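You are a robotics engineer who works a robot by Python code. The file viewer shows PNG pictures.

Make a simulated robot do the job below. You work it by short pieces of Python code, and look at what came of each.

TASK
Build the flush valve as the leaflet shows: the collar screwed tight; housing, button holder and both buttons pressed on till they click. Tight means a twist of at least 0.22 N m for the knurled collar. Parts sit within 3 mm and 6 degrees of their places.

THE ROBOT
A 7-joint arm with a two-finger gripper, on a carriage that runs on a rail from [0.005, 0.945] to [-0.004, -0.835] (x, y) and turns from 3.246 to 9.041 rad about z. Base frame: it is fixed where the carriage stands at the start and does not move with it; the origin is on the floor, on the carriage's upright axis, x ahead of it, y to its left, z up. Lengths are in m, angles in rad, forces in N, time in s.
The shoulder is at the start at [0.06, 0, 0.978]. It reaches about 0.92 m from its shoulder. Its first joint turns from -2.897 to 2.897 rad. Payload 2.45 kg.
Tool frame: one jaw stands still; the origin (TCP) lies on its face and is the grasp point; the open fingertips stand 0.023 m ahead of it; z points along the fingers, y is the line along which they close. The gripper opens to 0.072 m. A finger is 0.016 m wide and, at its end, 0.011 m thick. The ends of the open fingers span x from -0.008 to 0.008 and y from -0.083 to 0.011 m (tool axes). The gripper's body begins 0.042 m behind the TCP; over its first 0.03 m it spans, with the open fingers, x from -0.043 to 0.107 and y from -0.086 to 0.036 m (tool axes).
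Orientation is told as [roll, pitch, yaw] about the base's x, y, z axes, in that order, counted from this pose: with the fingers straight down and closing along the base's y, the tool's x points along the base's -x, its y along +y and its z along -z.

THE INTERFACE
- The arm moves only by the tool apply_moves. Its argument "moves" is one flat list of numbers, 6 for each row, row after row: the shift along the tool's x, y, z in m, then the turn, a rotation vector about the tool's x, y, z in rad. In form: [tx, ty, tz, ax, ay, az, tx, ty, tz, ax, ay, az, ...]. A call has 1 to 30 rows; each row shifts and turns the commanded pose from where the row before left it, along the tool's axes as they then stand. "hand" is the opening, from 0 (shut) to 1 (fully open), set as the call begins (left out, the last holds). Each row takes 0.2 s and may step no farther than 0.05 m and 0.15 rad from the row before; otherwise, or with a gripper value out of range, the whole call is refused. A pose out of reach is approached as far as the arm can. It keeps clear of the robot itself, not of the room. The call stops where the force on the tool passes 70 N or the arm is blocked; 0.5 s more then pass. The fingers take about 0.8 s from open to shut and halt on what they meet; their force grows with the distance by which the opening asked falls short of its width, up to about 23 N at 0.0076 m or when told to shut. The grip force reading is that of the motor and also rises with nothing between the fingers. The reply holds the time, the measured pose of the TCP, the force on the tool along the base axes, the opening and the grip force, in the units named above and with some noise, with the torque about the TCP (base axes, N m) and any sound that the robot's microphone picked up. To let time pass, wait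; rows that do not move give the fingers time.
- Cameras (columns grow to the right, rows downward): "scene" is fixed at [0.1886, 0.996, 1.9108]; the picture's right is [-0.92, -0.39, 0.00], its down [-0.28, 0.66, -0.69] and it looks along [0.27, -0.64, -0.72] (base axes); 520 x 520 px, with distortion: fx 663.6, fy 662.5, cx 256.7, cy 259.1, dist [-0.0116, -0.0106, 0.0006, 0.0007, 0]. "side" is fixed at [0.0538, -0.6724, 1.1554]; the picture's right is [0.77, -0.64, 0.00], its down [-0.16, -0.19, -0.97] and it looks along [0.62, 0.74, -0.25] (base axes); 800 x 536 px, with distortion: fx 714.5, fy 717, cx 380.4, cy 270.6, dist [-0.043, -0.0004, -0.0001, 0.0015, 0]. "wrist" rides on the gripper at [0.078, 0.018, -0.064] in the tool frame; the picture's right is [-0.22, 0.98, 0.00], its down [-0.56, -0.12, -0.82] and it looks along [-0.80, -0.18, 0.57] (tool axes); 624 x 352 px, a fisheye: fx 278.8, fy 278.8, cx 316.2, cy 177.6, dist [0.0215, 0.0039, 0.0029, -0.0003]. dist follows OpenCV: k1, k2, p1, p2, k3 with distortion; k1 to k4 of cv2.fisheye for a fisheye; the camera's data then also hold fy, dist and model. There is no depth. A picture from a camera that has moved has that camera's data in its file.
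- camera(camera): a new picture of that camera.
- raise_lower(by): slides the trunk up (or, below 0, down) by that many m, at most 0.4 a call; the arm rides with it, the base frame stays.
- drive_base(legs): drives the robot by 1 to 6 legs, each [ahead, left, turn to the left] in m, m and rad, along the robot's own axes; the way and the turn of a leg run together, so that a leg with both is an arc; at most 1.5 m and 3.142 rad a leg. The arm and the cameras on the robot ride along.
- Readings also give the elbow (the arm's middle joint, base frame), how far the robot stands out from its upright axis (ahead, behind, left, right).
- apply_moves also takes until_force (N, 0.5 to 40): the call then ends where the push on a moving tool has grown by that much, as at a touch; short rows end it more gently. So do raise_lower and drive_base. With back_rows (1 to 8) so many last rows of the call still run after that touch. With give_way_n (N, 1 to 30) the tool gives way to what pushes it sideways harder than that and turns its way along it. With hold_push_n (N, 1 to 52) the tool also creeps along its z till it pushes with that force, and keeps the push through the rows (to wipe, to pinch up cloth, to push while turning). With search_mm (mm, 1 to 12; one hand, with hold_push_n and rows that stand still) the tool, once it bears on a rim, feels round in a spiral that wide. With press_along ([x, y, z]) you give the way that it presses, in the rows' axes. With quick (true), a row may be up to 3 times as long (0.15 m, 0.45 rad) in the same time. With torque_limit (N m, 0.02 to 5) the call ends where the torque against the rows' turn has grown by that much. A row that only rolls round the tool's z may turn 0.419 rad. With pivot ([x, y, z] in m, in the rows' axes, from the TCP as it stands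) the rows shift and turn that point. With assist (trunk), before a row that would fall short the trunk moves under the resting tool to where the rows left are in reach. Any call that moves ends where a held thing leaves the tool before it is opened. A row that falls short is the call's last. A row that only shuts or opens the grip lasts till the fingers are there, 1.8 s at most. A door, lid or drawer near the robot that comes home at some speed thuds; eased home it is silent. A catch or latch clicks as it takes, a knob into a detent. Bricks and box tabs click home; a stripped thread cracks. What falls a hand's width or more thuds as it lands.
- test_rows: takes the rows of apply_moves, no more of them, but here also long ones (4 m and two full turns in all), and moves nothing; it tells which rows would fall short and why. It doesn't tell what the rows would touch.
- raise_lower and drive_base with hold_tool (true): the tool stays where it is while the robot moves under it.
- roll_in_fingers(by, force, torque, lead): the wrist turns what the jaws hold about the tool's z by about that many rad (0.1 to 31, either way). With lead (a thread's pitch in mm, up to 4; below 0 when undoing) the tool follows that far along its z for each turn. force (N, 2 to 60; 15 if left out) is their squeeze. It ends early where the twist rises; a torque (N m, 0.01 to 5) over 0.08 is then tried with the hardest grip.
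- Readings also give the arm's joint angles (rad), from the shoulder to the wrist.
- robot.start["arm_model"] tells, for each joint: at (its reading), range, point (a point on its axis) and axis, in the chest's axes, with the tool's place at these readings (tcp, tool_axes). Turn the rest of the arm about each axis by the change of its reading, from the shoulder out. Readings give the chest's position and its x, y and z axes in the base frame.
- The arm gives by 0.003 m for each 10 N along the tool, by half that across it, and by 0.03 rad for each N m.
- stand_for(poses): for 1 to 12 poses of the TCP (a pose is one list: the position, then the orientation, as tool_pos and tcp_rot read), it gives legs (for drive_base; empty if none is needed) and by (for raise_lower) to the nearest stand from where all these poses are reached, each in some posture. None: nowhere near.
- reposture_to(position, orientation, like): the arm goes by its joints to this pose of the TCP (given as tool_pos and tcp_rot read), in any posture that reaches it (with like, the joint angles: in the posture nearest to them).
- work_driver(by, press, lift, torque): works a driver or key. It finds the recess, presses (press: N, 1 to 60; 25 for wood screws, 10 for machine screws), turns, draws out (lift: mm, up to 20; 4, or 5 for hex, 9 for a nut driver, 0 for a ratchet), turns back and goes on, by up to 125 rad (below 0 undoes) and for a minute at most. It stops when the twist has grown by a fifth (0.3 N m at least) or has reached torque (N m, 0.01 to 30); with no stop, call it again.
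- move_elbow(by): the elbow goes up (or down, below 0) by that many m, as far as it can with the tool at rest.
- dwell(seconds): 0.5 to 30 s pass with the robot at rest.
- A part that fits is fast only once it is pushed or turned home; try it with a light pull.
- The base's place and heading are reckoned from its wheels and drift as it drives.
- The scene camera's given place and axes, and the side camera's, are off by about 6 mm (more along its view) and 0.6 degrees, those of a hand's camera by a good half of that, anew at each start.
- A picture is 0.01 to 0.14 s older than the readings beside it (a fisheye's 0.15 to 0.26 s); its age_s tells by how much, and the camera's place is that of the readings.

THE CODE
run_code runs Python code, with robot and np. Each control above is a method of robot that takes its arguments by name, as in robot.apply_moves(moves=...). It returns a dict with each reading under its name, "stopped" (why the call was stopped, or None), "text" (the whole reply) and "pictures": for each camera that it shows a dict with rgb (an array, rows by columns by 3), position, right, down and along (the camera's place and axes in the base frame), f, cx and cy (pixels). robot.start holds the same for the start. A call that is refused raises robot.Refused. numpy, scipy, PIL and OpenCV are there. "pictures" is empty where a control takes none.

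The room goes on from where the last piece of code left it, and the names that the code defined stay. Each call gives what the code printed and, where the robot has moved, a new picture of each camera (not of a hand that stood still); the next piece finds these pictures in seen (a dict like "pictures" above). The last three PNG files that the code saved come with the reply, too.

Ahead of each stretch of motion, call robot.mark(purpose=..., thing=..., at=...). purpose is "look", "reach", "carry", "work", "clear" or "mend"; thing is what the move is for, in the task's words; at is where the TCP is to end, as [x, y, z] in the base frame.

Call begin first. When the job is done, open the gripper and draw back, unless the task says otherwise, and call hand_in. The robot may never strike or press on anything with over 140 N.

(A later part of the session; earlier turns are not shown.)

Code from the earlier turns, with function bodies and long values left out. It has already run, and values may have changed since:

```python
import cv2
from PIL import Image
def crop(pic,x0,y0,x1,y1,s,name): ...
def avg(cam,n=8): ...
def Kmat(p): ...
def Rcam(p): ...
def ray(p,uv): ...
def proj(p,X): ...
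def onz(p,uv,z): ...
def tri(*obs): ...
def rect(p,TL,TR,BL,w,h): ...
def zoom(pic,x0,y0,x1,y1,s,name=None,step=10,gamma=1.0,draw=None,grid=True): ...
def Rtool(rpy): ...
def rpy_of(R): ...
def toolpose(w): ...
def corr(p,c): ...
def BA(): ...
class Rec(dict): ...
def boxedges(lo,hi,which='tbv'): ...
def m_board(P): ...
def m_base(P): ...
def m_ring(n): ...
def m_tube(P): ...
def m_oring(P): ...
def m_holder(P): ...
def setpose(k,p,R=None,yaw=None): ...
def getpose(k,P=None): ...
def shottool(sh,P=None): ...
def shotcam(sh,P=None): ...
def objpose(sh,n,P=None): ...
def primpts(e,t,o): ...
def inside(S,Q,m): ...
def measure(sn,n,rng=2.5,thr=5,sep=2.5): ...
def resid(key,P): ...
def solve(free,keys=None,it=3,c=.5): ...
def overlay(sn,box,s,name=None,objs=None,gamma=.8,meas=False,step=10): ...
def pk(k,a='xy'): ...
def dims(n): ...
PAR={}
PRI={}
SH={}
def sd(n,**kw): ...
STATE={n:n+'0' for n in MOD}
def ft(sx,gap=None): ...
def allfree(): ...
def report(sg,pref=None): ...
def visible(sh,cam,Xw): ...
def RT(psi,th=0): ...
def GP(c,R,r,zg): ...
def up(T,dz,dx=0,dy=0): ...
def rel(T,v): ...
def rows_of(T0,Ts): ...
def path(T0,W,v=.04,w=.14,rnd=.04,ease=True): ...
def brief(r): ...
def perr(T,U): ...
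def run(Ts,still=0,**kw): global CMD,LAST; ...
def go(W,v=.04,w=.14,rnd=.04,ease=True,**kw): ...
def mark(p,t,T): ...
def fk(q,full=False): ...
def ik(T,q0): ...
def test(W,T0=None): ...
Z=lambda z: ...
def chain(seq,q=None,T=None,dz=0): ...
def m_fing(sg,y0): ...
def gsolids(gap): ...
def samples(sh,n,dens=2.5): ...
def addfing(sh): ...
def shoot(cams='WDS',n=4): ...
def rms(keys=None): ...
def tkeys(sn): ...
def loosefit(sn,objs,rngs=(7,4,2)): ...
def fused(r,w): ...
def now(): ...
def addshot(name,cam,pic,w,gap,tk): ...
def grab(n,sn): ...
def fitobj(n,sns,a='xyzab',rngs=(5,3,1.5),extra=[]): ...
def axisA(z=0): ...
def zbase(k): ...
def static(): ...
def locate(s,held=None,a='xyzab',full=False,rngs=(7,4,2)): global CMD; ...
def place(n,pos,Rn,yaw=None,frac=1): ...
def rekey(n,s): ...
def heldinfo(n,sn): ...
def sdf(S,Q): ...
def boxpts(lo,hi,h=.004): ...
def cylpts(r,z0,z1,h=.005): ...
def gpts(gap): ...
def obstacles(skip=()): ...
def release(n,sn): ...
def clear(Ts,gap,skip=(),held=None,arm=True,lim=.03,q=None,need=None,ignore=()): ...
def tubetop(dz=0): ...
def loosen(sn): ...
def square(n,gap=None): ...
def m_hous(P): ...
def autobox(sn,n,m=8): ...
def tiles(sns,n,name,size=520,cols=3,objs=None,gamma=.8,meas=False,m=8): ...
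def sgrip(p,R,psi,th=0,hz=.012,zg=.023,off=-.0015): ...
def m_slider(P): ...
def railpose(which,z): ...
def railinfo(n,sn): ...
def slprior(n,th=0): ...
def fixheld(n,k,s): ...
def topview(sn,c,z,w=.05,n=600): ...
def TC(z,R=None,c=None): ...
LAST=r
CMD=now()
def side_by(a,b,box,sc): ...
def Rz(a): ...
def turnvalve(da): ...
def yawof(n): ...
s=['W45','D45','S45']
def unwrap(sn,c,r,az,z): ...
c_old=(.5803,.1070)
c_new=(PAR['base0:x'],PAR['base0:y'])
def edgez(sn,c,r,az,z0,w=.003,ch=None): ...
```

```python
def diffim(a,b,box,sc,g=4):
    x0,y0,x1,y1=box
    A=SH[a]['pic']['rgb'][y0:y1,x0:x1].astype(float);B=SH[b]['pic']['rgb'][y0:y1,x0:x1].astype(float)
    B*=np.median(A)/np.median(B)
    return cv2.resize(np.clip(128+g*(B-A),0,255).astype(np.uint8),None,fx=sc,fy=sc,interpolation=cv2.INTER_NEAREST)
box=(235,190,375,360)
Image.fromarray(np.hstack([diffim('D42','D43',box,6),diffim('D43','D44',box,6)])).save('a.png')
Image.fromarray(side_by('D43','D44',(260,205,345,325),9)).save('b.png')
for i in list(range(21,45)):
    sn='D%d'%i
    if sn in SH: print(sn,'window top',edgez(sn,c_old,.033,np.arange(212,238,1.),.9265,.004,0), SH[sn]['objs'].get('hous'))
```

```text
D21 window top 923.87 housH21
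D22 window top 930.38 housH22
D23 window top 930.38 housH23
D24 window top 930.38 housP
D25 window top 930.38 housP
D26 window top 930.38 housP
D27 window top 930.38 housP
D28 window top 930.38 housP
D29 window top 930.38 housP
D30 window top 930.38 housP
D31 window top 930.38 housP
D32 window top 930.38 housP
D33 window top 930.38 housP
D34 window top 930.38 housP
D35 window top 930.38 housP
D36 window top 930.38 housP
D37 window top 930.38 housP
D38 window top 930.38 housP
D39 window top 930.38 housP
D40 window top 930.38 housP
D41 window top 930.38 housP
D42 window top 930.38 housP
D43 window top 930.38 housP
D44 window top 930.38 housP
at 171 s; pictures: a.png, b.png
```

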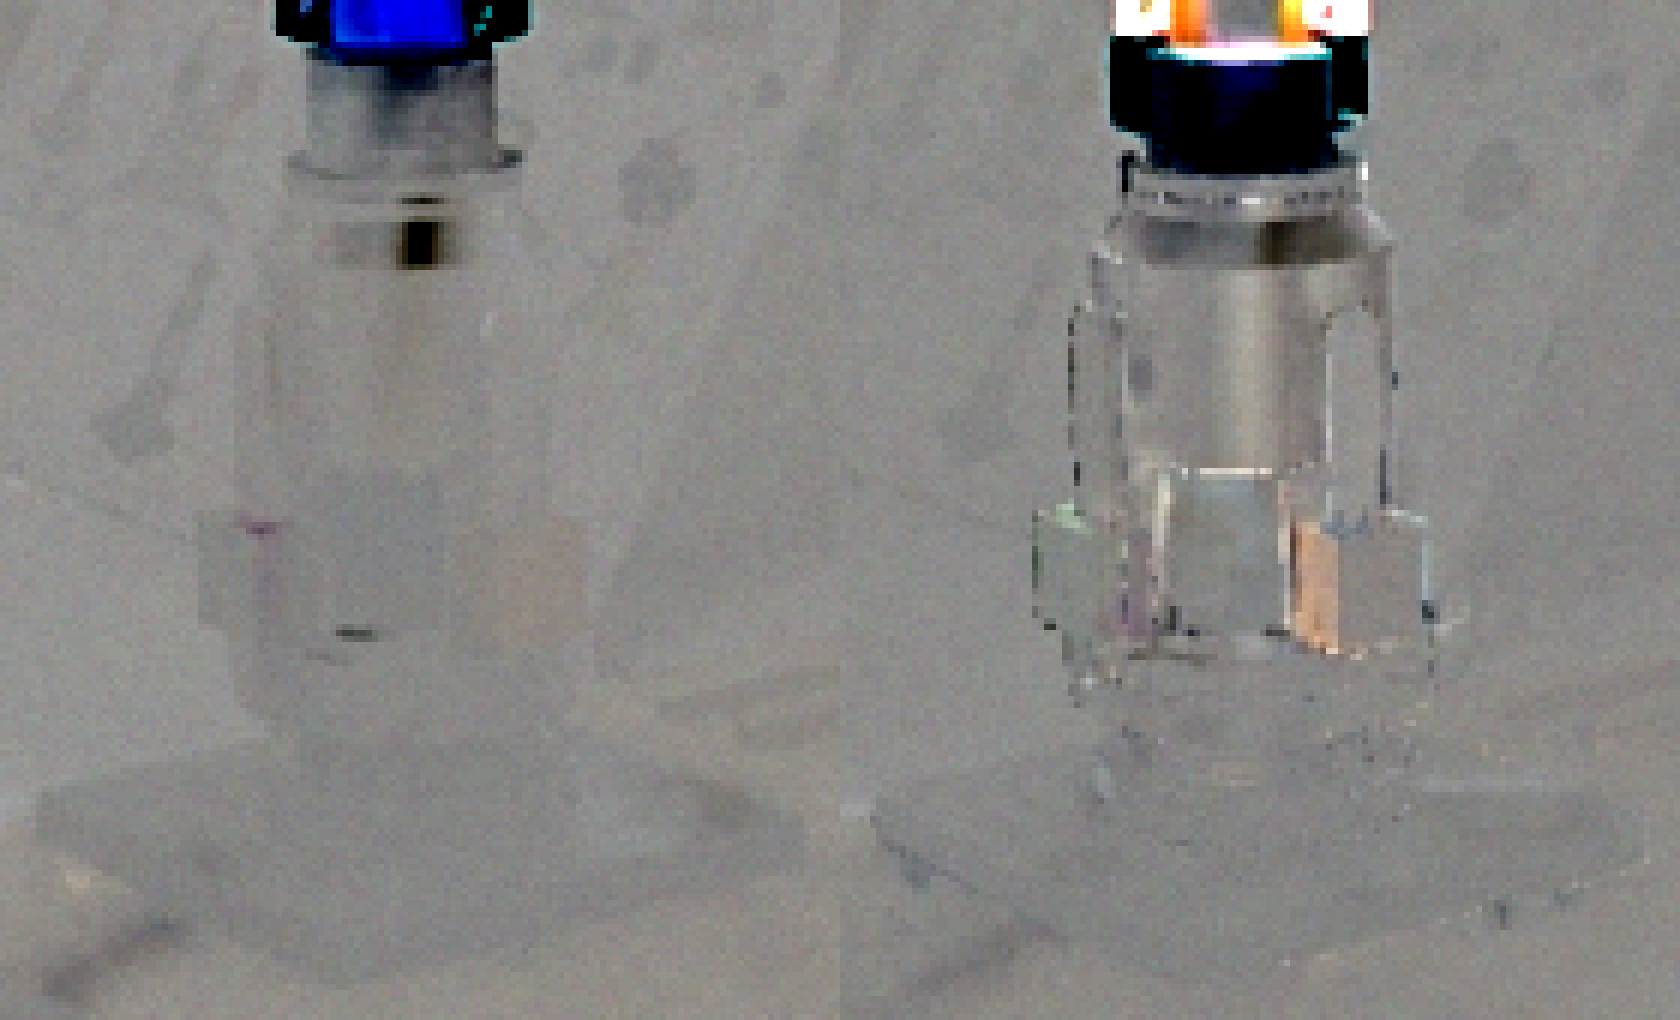

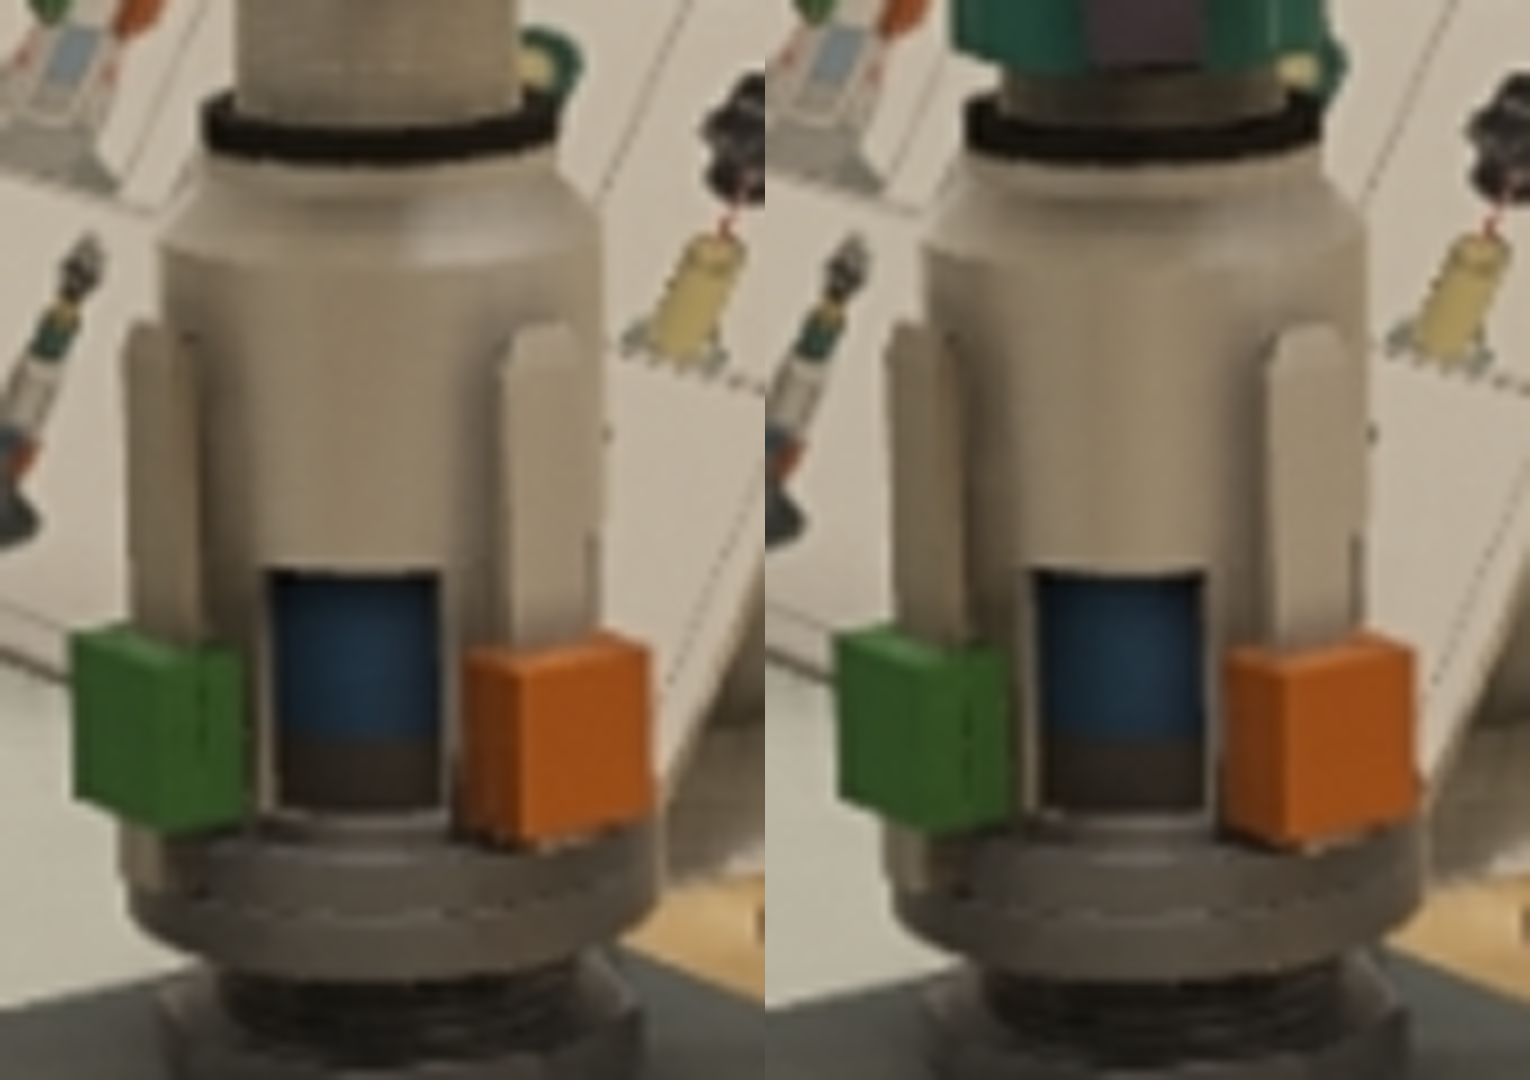

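```python
for sn,c,dy in (('D24',c_old,0),('D42',c_old,0),('D43',c_old,0),('D44',c_old,0),('D45',c_new,-21),('D46',c_new,-21)):
    print(sn,'window top',edgez(sn,c,.033,np.arange(214,236,1.)+dy,.9325,.003,0),'base flange bottom',edgez(sn,c,.0408,np.arange(216,256,1.),.8332+.0389,.003))
pc=getpose(STATE['collar'])[0]
im=topview('W45',pc,1.0198,.035,800)
for a in range(0,360,30):
    cv2.putText(im,str(a),(int(400+365*np.cos(np.radians(a)))-12,int(400-365*np.sin(np.radians(a)))+5),0,.5,(255,255,0),1)
    cv2.circle(im,(int(400+325*np.cos(np.radians(a))),int(400-325*np.sin(np.radians(a)))),2,(255,0,0),-1)
Image.fromarray(im).save('a.png')
clear([CMD],0.0)
print(CMD)
```

```text
D24 window top 931.83 base flange bottom 872.05
D42 window top 931.82 base flange bottom 872.04
D43 window top 931.82 base flange bottom 872.04
D44 window top 931.44 base flange bottom 872.04
D45 window top 933.06 base flange bottom 872.25
D46 window top 933.06 base flange bottom 872.25
q [-0.04  0.6   0.17  1.58 -0.41  1.14 -0.43] ikerr 0.000 minq6 1.14 n 1 ffix-tube -2.8@0; ffix-hous 5.2@0; fmov-hous 5.8@0; fmov-collar 6.1@0; ffix-collar 6.1@0; fmov-tube 8.7@0
(array([0.601 , 0.0823, 1.0489]), array([[-0.9373, -0.3486,  0.0023],
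       [-0.3486,  0.9372,  0.0096],
       [-0.0056,  0.0082, -1.    ]]))
at 171 s; pictures: a.png
```

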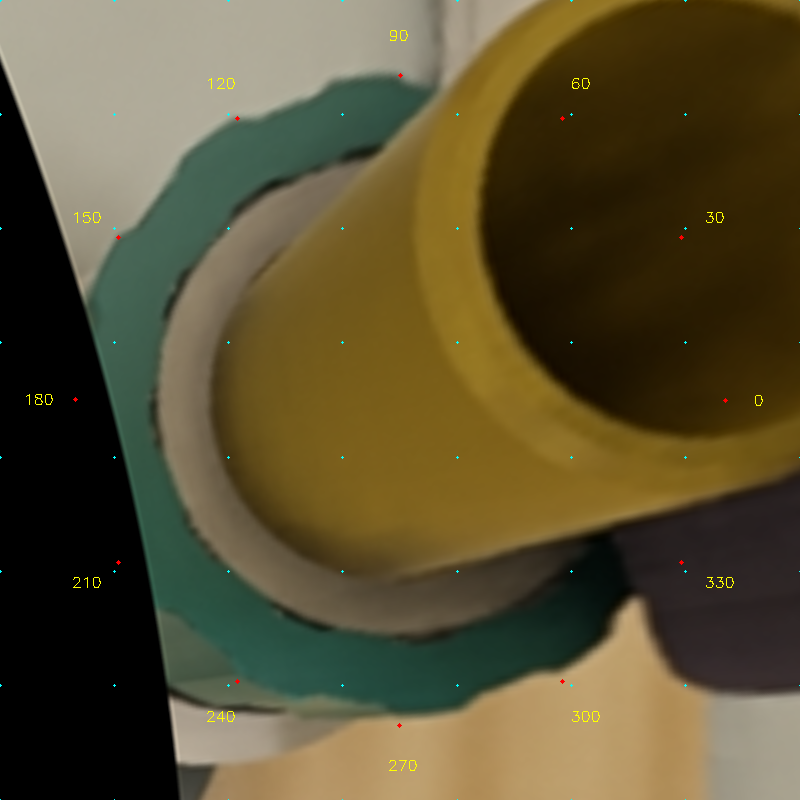

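```python
rc=.0267
def TA(psi,zb,dy=0,c=None):
    # TCP for the collar (bottom at zb) gripped at azimuth psi
    c=getpose(STATE['collar'])[0] if c is None else c
    return GP(np.array([c[0],c[1],zb]),RT(psi,0),rc+dy,.0262)
zb=getpose(STATE['collar'])[0][2]
T1=rel(CMD,(-.007,-.002,-.004));T2=up(T1,.034)
W=[T1,T2,TA(240,zb+.06,.008),TA(290,zb+.06,.008),TA(336,zb+.055,.008),TA(336,zb+.022,.007)]
Ts=path(CMD,W,.025,.14,.008)
clear(Ts[1:],.072)
print(test(W))
q=clear(Ts,.072,lim=.0)
clear([TA(p,zb) for p in np.arange(336,20,-8)],.054,q=q,skip=('collar',))
print(list(obstacles(()).keys()))
```

```text
q [ 0.33  0.59  0.67  1.73 -0.74  1.14 -2.53] ikerr 0.000 minq6 1.14 n 21 ffix-tube 5.7@0; ffix-collar 10.6@20; fmov-collar 13.7@20; ffix-hous 15.1@20; fmov-hous 18.7@20; fmov-tube 22.7@18
every row is in reach
None
q [ 0.33  0.59  0.67  1.73 -0.74  1.14 -2.53] ikerr 0.000 minq6 1.14 n 22 
q [-0.62  0.7  -0.74  1.66  0.22  1.17  2.09] ikerr 0.000 minq6 1.00 n 40 ffix-hous 5.3@18; fmov-hous 5.9@39; ffix-tube 9.9@9; fmov-tube 10.5@31; ffix-oring 11.3@0; fmov-oring 11.3@24; body-tube 19.7@37
['board', 'base', 'tube', 'hous', 'oring', 'green', 'orange', 'holder', 'seal', 'ring', 'float', 'collar', 'bigb', 'smallb', 'table', 'tray', 'leaflet']
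at 171 s; pictures: scene, wrist, side
```

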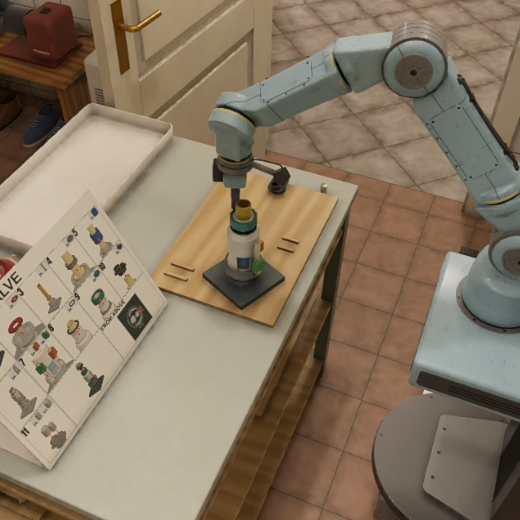

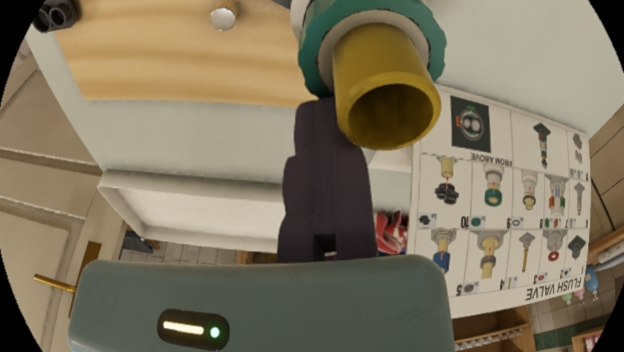

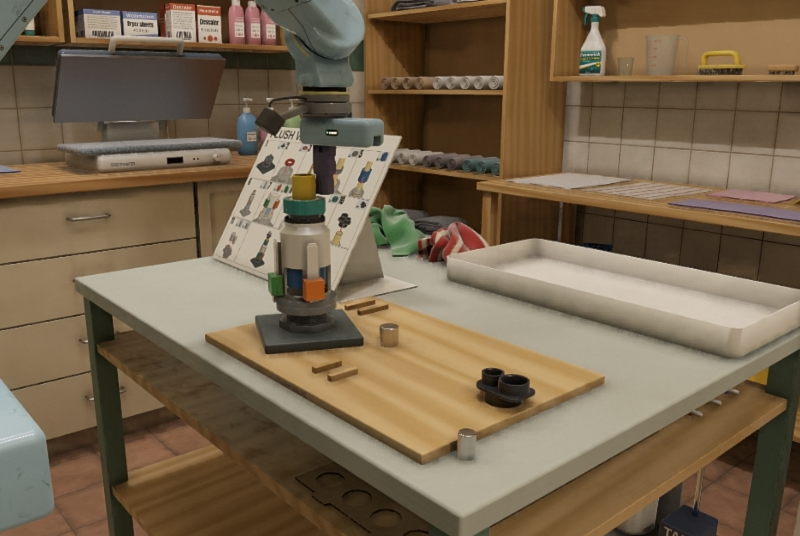

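```python
Ts=[rel(CMD,(-.004,-.001,-.001)),T1]+path(T1,W[1:],.025,.14,.008)
clear(Ts[1:],.072,need=.002)
mark('mend','housing',TA(336,zb))
run(Ts,still=2,hand=1)
s=shoot('WDS');locate(s)
fitobj('base',s,'xyc',(3,2,1.5));fitobj('collar',s,'xyz',(4,2,1.5));fitobj('tube',s,'xyz',(4,2,1.5));fitobj('hous',s,'xyzc',(3,2,1.5));print('hous yaw',yawof('hous')-180,'base',yawof('base'))
tiles(s,'collar','a.png',objs=['collar','tube','hous','base'],m=35)
```

```text
q [ 0.33  0.59  0.67  1.73 -0.74  1.14 -2.53] ikerr 0.000 minq6 1.14 n 23 ffix-tube 3.2@0; ffix-hous 9.3@0; ffix-collar 10.1@0; fmov-collar 13.7@22; fmov-hous 18.7@22; fmov-tube 22.7@20
| time_s: 175.8 ; tool_pos: [0.5651, 0.0674, 1.0505] ; tcp_rot: [0.0, -0.004, 2.725] ; wrist_force: [-0.2, -0.1, -0.2] ; mean force: [-0.08, 0.12, -0.03] ; moment: [0.0, -0.01, 0.02] ; finger_gap: 0.0718 ; grasp_force: 0.1 ; joint angles: [0.319, 0.595, 0.656, 1.724, -0.735, 1.14, -2.534] ; joints allow a turn about the tool's z of: [6.283, -0.698]
  err mm/mrad [ 0.73  0.77 -0.97] [1.9 3.2 1.3] stopped: None
['W47', 'D47', 'S47']
loose [ 0.7  -0.34  0.17  1.17  0.42  0.62]

t47: 0=0.0006(0.1) 1=-0.0001(0.1) 2=0.0000(0.1) 3=0.0002(0.7) 4=0.0001(0.7) 5=0.0001(1.5) 
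W47 board 0.28/57, base 0.16/26, tube 0.78/83, hous 0.33/106, oring 0.66/46, orange 1.29/10, collar 0.69/113
D47 ffix 0.36/18, fmov 1.04/7
vision-cmd [ 1.29  0.62 -0.95] [2.1 3.3 1.4]
base0 [0.5776 0.0974 0.8332] axis [0. 0. 1.] x [ 0.9076 -0.4198  0.    ] sd [0.1  0.12 2.54]
W47 base 0.09/27
D47 base 0.32/131
S47 base 0.10/120
collarP44 [0.5779 0.0976 1.0037] axis [0. 0. 1.] x [1. 0. 0.] sd [0.08 0.09 0.13]
W47 collar 0.70/115
D47 collar 0.42/43
S47 collar 0.23/32
tubeP11 [0.5776 0.0971 0.8871] axis [-0.0002  0.0007  1.    ] x [ 0.7682  0.6402 -0.0003] sd [0.1  0.15 0.13]
W47 tube 0.15/82
D47 tube 0.20/13
S47 tube 0.32/22
housP [0.5781 0.0972 0.8833] axis [-0.     0.002  1.   ] x [-0.9313  0.3642 -0.0008] sd [0.07 0.07 0.13 4.92]
W47 hous 0.26/109
D47 hous 0.23/76
S47 hous 0.20/42
hous yaw -21.359355459863053 base -24.823948060915168
at 176 s; pictures: scene, wrist, side, a.png
```

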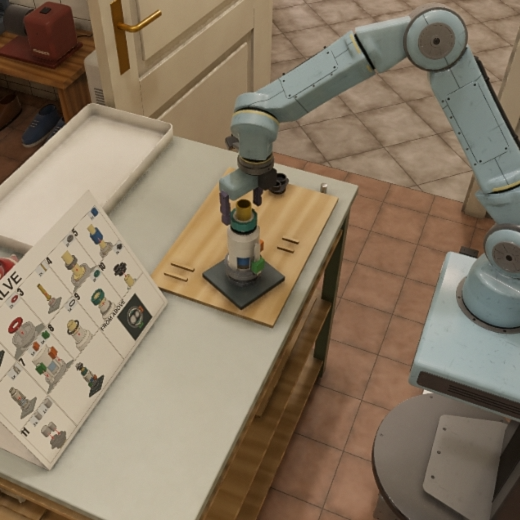

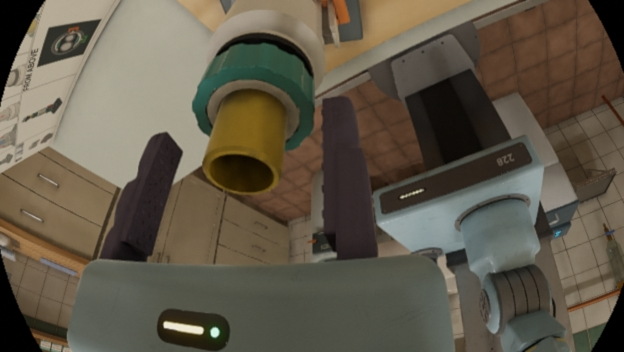

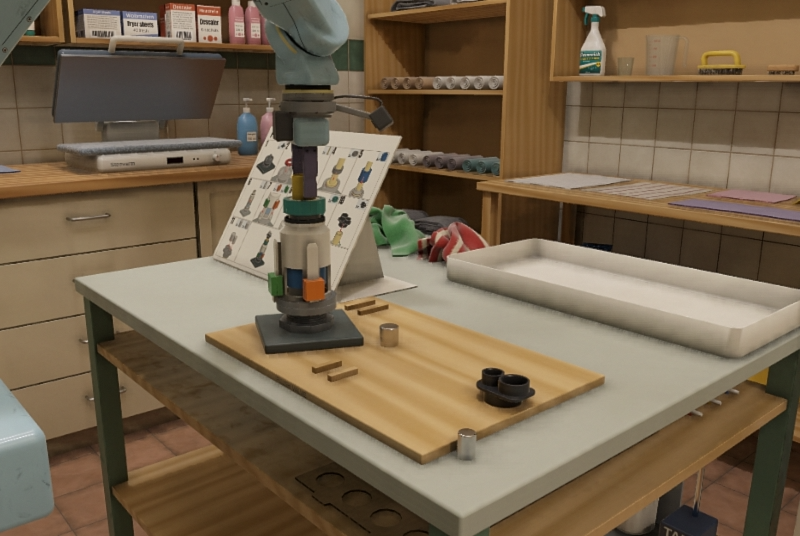

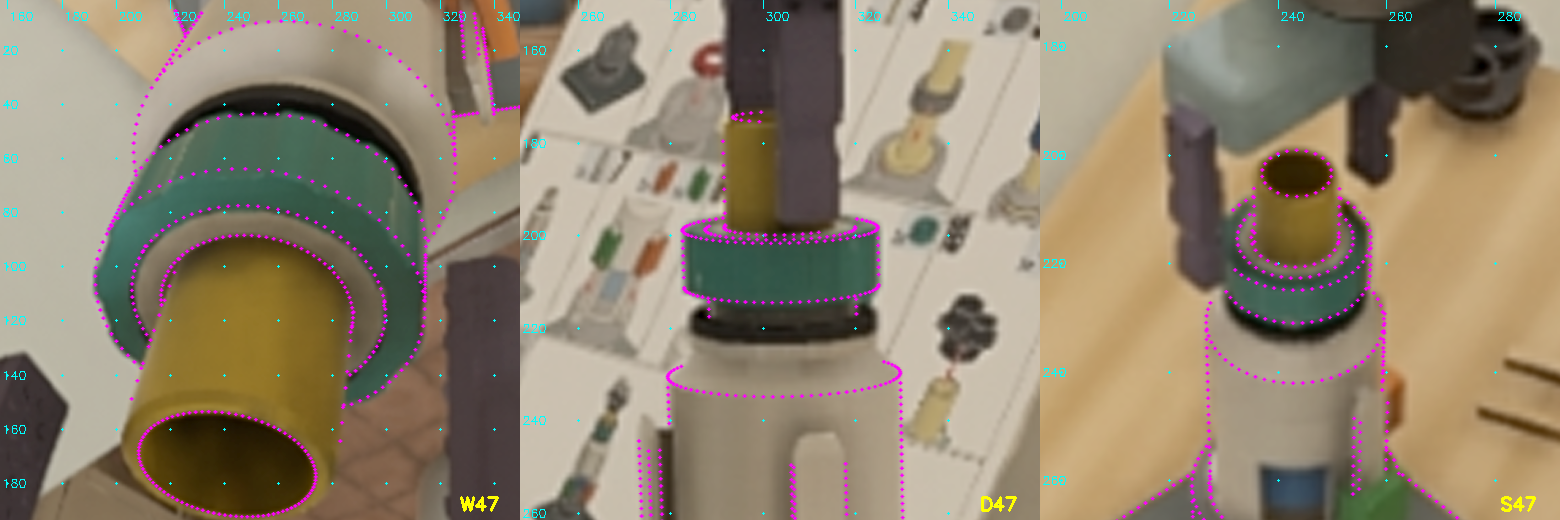

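```python
zb=1.0034
PAR['oringP:z']+=.0012
cc=np.array([.5779,.0973])
mark('mend','housing',TA(336,zb,0,cc))
go([TA(336,zb+.006,.004,cc),TA(336,zb,.0025,cc)],.014,.14,.003,still=1)
s=shoot('WD');locate(s)
print('axis in tool',(np.r_[cc,zb]-CMD[0])@CMD[1])
```

```text
| time_s: 176.9 ; tool_pos: [0.5666, 0.0688, 1.03] ; tcp_rot: [0.001, -0.004, 2.725] ; wrist_force: [0.6, 0.0, 0.6] ; moment: [-0.03, -0.01, -0.04] ; finger_gap: 0.0718 ; grasp_force: 0.0 ; joint angles: [0.302, 0.625, 0.642, 1.744, -0.745, 1.086, -2.491] ; joints allow a turn about the tool's z of: [6.283, -0.698]
  err mm/mrad [ 0.05 -1.06  0.24] [0.9 3.6 2.4] stopped: None
['W48', 'D48']
loose [ 0.14 -0.19  1.79 -0.06 -0.65  1.15]

t48: 0=0.0000(0.1) 1=-0.0000(0.1) 2=0.0017(0.1) 3=-0.0007(0.6) 4=-0.0009(0.6) 5=-0.0002(1.4) 
W48 board 0.21/63, base 0.23/32, tube 0.24/89, hous 0.29/122, oring 0.41/50, orange 1.15/15, collar 0.99/121
D48 ffix 0.50/18, fmov 1.62/3
vision-cmd [ 0.07 -1.11  1.91] [0.2 2.7 2.2]
axis in tool [-0.0004 -0.0302  0.0281]
at 177 s; pictures: scene, wrist, side
```

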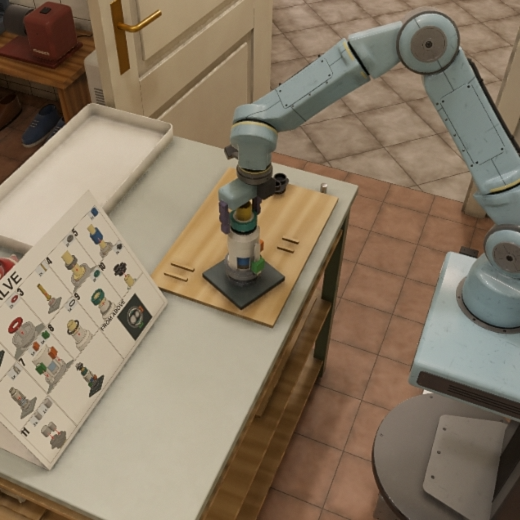

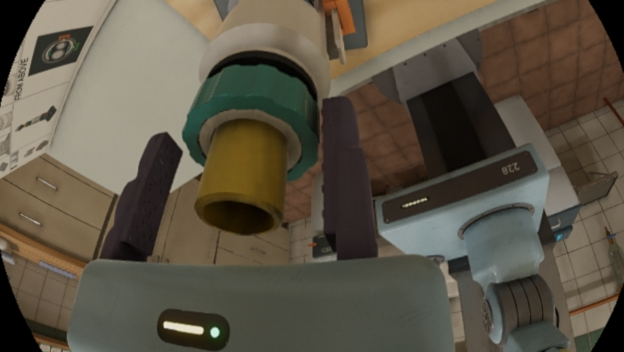

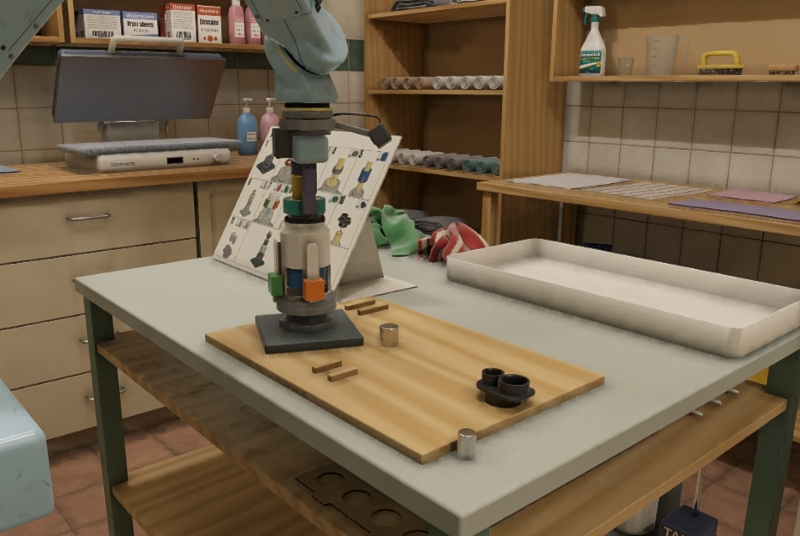

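```python
s=shoot('WD');locate(s)
print('axis in tool',(np.r_[cc,zb]-CMD[0])@CMD[1])
Tg=TA(336,zb,.0002,cc)
run([TA(336,zb,.0008,cc),Tg],still=4,hand=0)
def wrench(r=None,c=None):
    r=r or LAST;c=cc if c is None else c
    F=np.array(r.get('mean force',r['wrist_force']));M=np.array(r['moment']);p=np.array(r['tool_pos']);d=np.r_[c,p[2]]-p
    Ma=M-np.cross(d,F);print('F',F,'M axis',np.round(Ma,3));return F,Ma
def hinfo(s,fit=True):
    if fit: fitobj('base',[x for x in s if x[0]!='W'],'xyc',(3,2,1.5))
    fitobj('hous',[x for x in s if x[0]!='W'],'xyzc',(3,2,1.5))
    c=getpose('housP')[0];d=[x for x in s if x[0]=='D'][0]
    print('hous yaw',round(yawof('hous')-180,2),'base',round(yawof('base'),2),'window top',edgez(d,c,.033,np.arange(214,236,1.)+yawof('hous')-180,c[2]+.0497,.003,0),'(home 931.8)')
wrench();s=shoot('WDS');hinfo(s)
```

```text
['W49', 'D49']
loose [ 0.14 -0.18  1.78 -0.13 -0.77  1.15]

t49: 0=0.0000(0.1) 1=-0.0000(0.1) 2=0.0017(0.1) 3=-0.0007(0.6) 4=-0.0009(0.6) 5=-0.0001(1.4) 
W49 board 0.18/63, base 0.22/32, tube 0.27/89, hous 0.28/123, oring 0.43/50, orange 1.21/16, collar 0.98/121
D49 ffix 0.58/18, fmov 1.62/3
vision-cmd [ 0. -0.  0.] [-0.  -0.1  0.1]
axis in tool [-0.0004 -0.0302  0.0281]
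| time_s: 178.2 ; tool_pos: [0.5667, 0.0725, 1.0282] ; tcp_rot: [0.003, 0.006, 2.715] ; wrist_force: [0.1, 0.2, 1.1] ; mean force: [0.13, -0.19, 0.43] ; moment: [-0.04, 0.0, 0.0] ; finger_gap: 0.054 ; grasp_force: 22.5 ; joint angles: [0.29, 0.625, 0.635, 1.745, -0.75, 1.077, -2.468] ; joints allow a turn about the tool's z of: [6.283, -0.698]
  err mm/mrad [-0.05  0.25 -0.99] [-5.  -4.3 -7.4] stopped: None
F [ 0.13 -0.19  0.43] M axis [-0.051  0.005  0.005]
['W50', 'D50', 'S50']
base0 [0.5775 0.0972 0.8332] axis [0. 0. 1.] x [ 0.9059 -0.4234  0.    ] sd [0.13 0.16 3.48]
D50 base 0.31/133
S50 base 0.10/119
housP [0.5777 0.097  0.8834] axis [-0.     0.002  1.   ] x [-0.9315  0.3638 -0.0008] sd [0.18 0.29 0.2  7.37]
D50 hous 0.24/71
S50 hous 0.33/40
hous yaw -21.34 base -25.05 window top 933.13 (home 931.8)
at 178 s; pictures: scene, wrist, side
```

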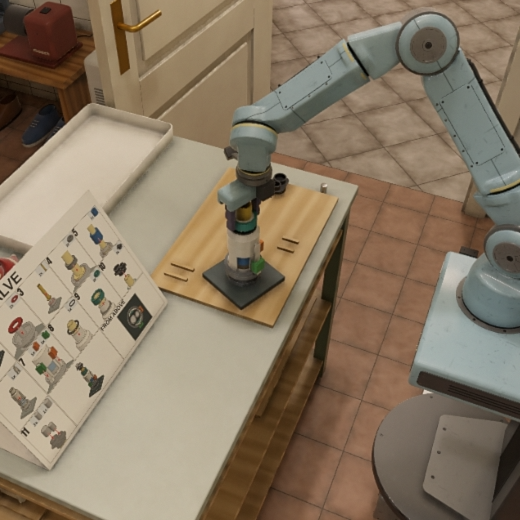

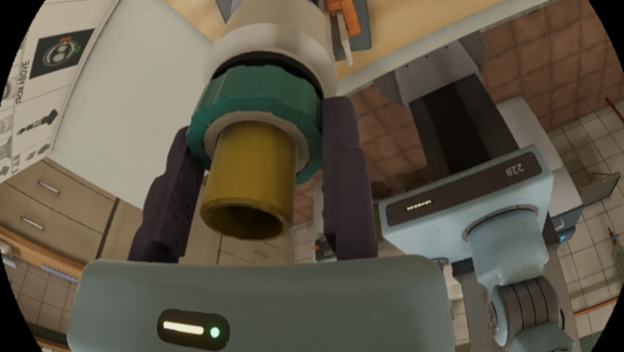

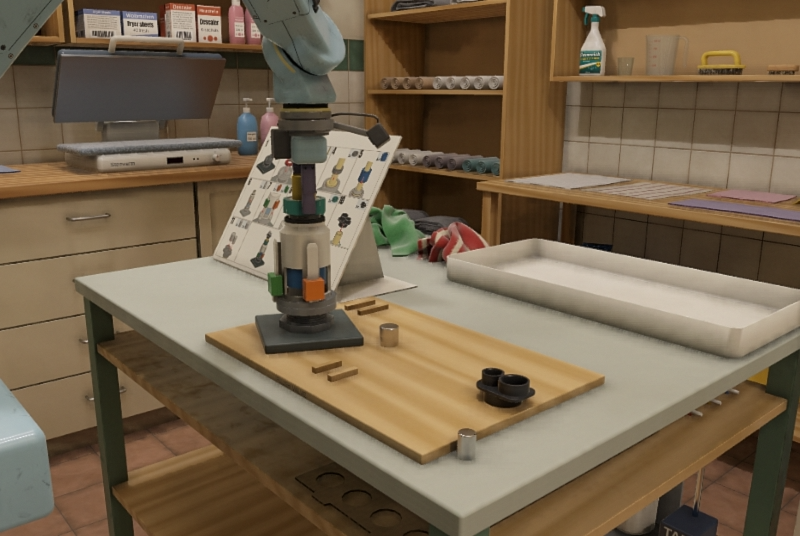

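```python
locate(s)
def about(T,deg,dz=0,c=None):
    c=np.r_[cc if c is None else c,0];Q=Rz(np.radians(deg))
    return (c+Q@(T[0]-c)+Z(dz),Q@T[1])
T0=CMD
mark('mend','housing',up(T0,.002))
run([up(T0,.001),up(T0,.002)],still=2)
wrench();s=shoot('WDS');hinfo(s)
```

```text
loose [-0.3  -0.34  0.48 -0.99 -0.71  1.3 ]

t50: 0=-0.0003(0.1) 1=-0.0003(0.1) 2=0.0005(0.1) 3=-0.0009(0.6) 4=-0.0006(0.7) 5=0.0000(1.5) 
D50 base 0.31/133, hous 0.24/71, ffix 0.17/18
S50 base 0.10/119, hous 0.33/40
W50 board 0.31/64, base 0.27/33, tube 0.28/87, hous 0.45/120, oring 0.68/49, orange 1.56/15, collar 0.78/99
vision-cmd [-0.36 -0.08 -0.53] [-5.9 -4.9 -7.3]
| time_s: 179.1 ; tool_pos: [0.5663, 0.0721, 1.0295] ; tcp_rot: [0.008, 0.01, 2.715] ; wrist_force: [-0.1, 0.0, -1.1] ; mean force: [0.3, -0.55, -1.01] ; moment: [-0.1, -0.03, 0.01] ; finger_gap: 0.054 ; grasp_force: 23.1 ; joint angles: [0.288, 0.621, 0.634, 1.745, -0.752, 1.08, -2.466] ; joints allow a turn about the tool's z of: [6.283, -0.698]
  err mm/mrad [-0.41 -0.05 -1.32] [-4.  -1.2 -0.1] stopped: None
F [ 0.3  -0.55 -1.01] M axis [-0.075 -0.042  0.024]
['W51', 'D51', 'S51']
base0 [0.5775 0.0973 0.8332] axis [0. 0. 1.] x [ 0.9062 -0.4228  0.    ] sd [0.13 0.15 3.48]
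D51 base 0.26/133
S51 base 0.10/117
housP [0.5775 0.0976 0.8841] axis [-0.      0.0021  1.    ] x [-0.9347  0.3554 -0.0008] sd [0.18 0.29 0.21 8.54]
D51 hous 0.24/74
S51 hous 0.26/39
hous yaw -20.82 base -25.01 window top 934.01 (home 931.8)
at 179 s; pictures: scene, wrist, side
```

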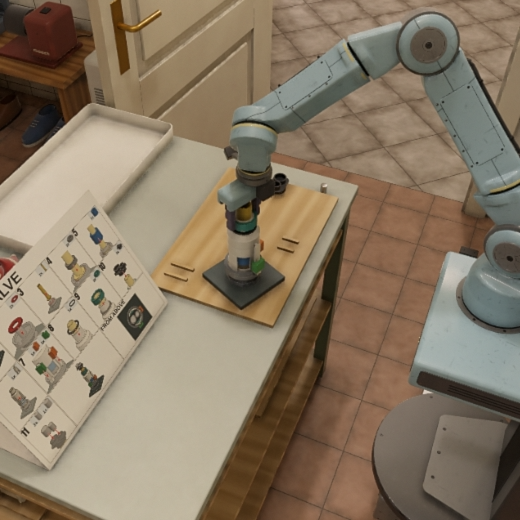

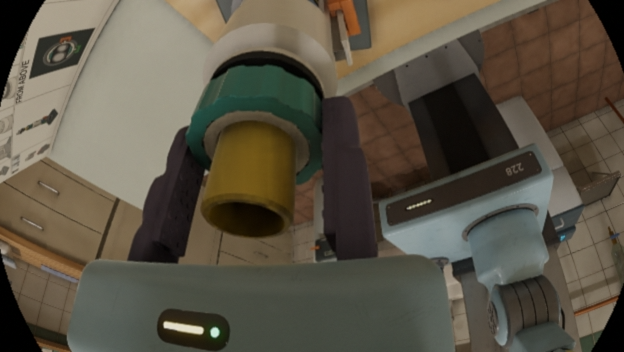

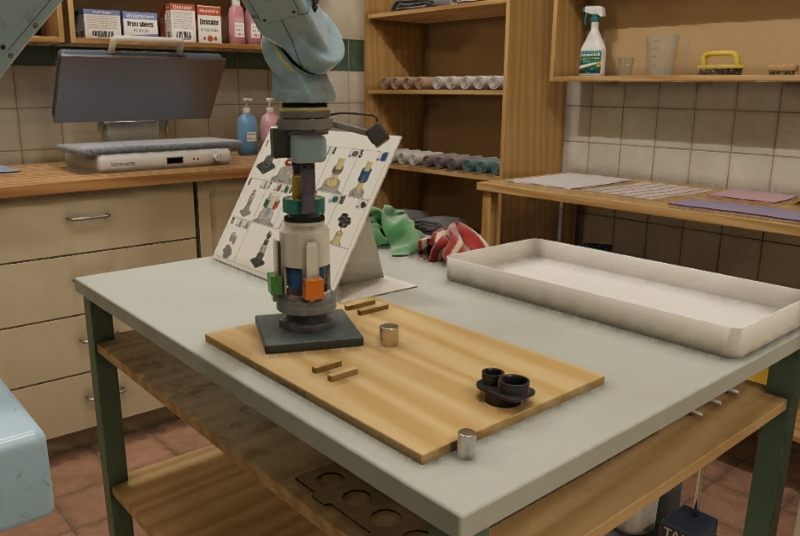

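```python
T1=about(T0,-4.0,.0045)
mark('mend','housing',T1)
run([about(T0,-1.5,.0035),T1],still=2)
wrench();s=shoot('WDS');hinfo(s)
fitobj('hous',s[1:],'xyzabc',(2,1.5));print(getpose('base0')[0])
```

```text
| time_s: 180.0 ; tool_pos: [0.5654, 0.0731, 1.0321] ; tcp_rot: [0.003, 0.005, 2.649] ; wrist_force: [0.7, 0.1, -1.0] ; mean force: [0.13, -0.61, -1.15] ; moment: [-0.03, -0.03, 0.02] ; finger_gap: 0.054 ; grasp_force: 22.9 ; joint angles: [0.284, 0.611, 0.625, 1.751, -0.733, 1.08, -2.412] ; joints allow a turn about the tool's z of: [6.283, -0.698]
  err mm/mrad [-0.39  0.16 -1.27] [1.6 1.6 3.1] stopped: None
F [ 0.13 -0.61 -1.15] M axis [-0.002 -0.044  0.031]
['W52', 'D52', 'S52']
base0 [0.5774 0.0973 0.8332] axis [0. 0. 1.] x [ 0.9062 -0.4229  0.    ] sd [0.13 0.15 3.49]
D52 base 0.27/131
S52 base 0.10/116
housP [0.5775 0.0977 0.8868] axis [0.    0.002 1.   ] x [-0.9237  0.3831 -0.0008] sd [0.17 0.27 0.22 8.  ]
D52 hous 0.29/72
S52 hous 0.22/40
hous yaw -22.53 base -25.02 window top 936.98 (home 931.8)
housP [0.5773 0.0982 0.887 ] axis [ 0.0043 -0.0001  1.    ] x [-0.9276  0.3736  0.004 ] sd [0.29 0.46 0.21 5.12 3.11 8.21]
D52 hous 0.21/75
S52 hous 0.22/39
[0.5774 0.0973 0.8332]
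at 180 s; pictures: scene, wrist, side
```

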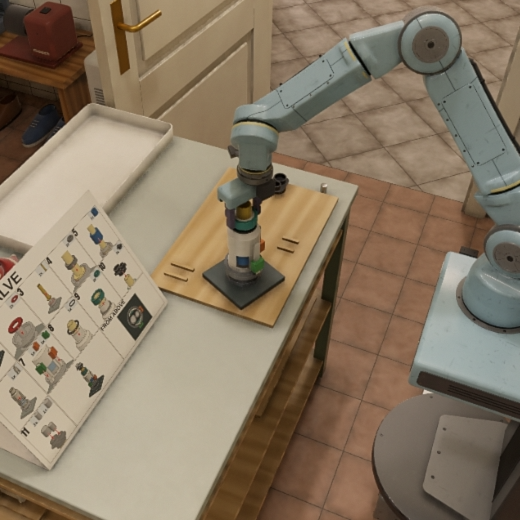

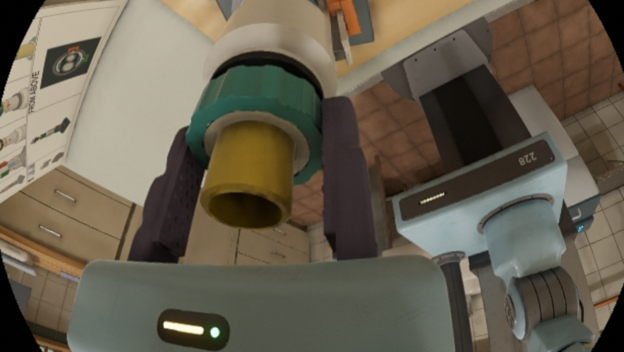

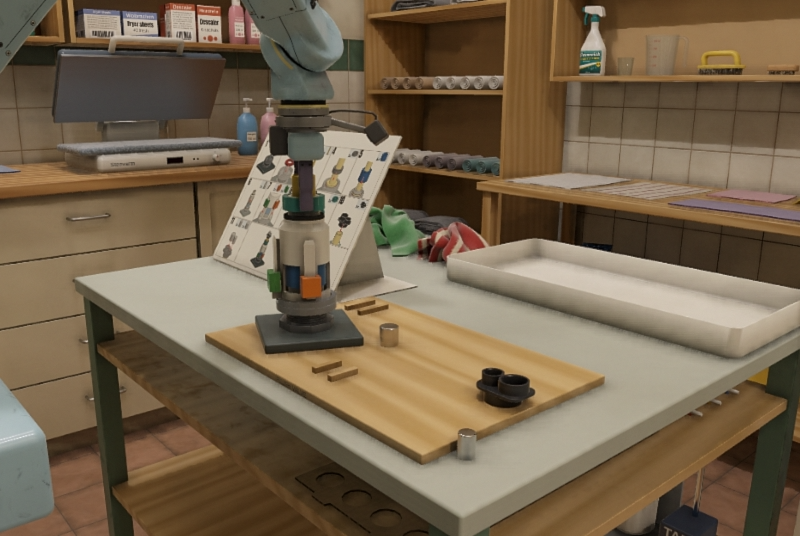

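```python
def sliders(s,dz=None):
    out=[]
    for n,a0 in(('green',0),('orange',90)):
        k=STATE[n];y=np.radians(yawof('hous')+a0);ph=getpose('housP')[0]
        setpose(k,(.0416*np.cos(y)+PAR['housP:x'],.0416*np.sin(y)+PAR['housP:y'],PAR['housP:z']+.012),Rz(y-np.pi))
        fitobj(n,s,'xyz',(3,2,1.5));out.append(np.degrees(np.arctan2(PAR[k+':y']-PAR['housP:y'],PAR[k+':x']-PAR['housP:x']))%360-180-a0)
    print('slider yaws',np.round(out,2))
sliders(s[1:])
def railaz(sn,c,z0,az0):
    az=np.arange(az0-30,az0+30,.1);I=unwrap(sn,c,.046,az,np.arange(z0+.018,z0+.03,.001));p=(I[...,0]-I[...,2]).mean(0);g=np.gradient(p)
    return az[np.argmax(g)],az[np.argmin(g)]
print('D43',railaz('D43',c_old,.882,270));print('D50',railaz('D50',(.5777,.0972),.8833,248));print('D52',railaz('D52',(.5776,.0975),.887,248))
Image.fromarray(np.hstack([overlay(sn,(255,225,345,325),9,objs=['base','hous'],step=20) for sn in ('D52',)]+[side_by('D51','D52',(255,225,345,325),9)[:,:810]])).save('a.png')
Image.fromarray(side_by('W51','W52',(280,0,400,100),7)).save('b.png')
```

```text
greenP [0.5387 0.1159 0.8995] axis [0. 0. 1.] x [ 0.9276 -0.3736  0.    ] sd [0.27 0.42 0.27]
D52 green 0.26/23
S52 green 0.28/19
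orangeP [0.5597 0.0599 0.8983] axis [0. 0. 1.] x [0.3736 0.9276 0.    ] sd [0.27 0.41 0.38]
D52 orange 0.58/12
S52 orange 0.11/10
slider yaws [-24.66 -24.65]
D43 (np.float64(258.9999999999989), np.float64(292.599999999997))
D50 (np.float64(229.79999999999933), np.float64(266.9999999999972))
D52 (np.float64(228.5999999999994), np.float64(261.69999999999754))
at 180 s; pictures: a.png, b.png
```

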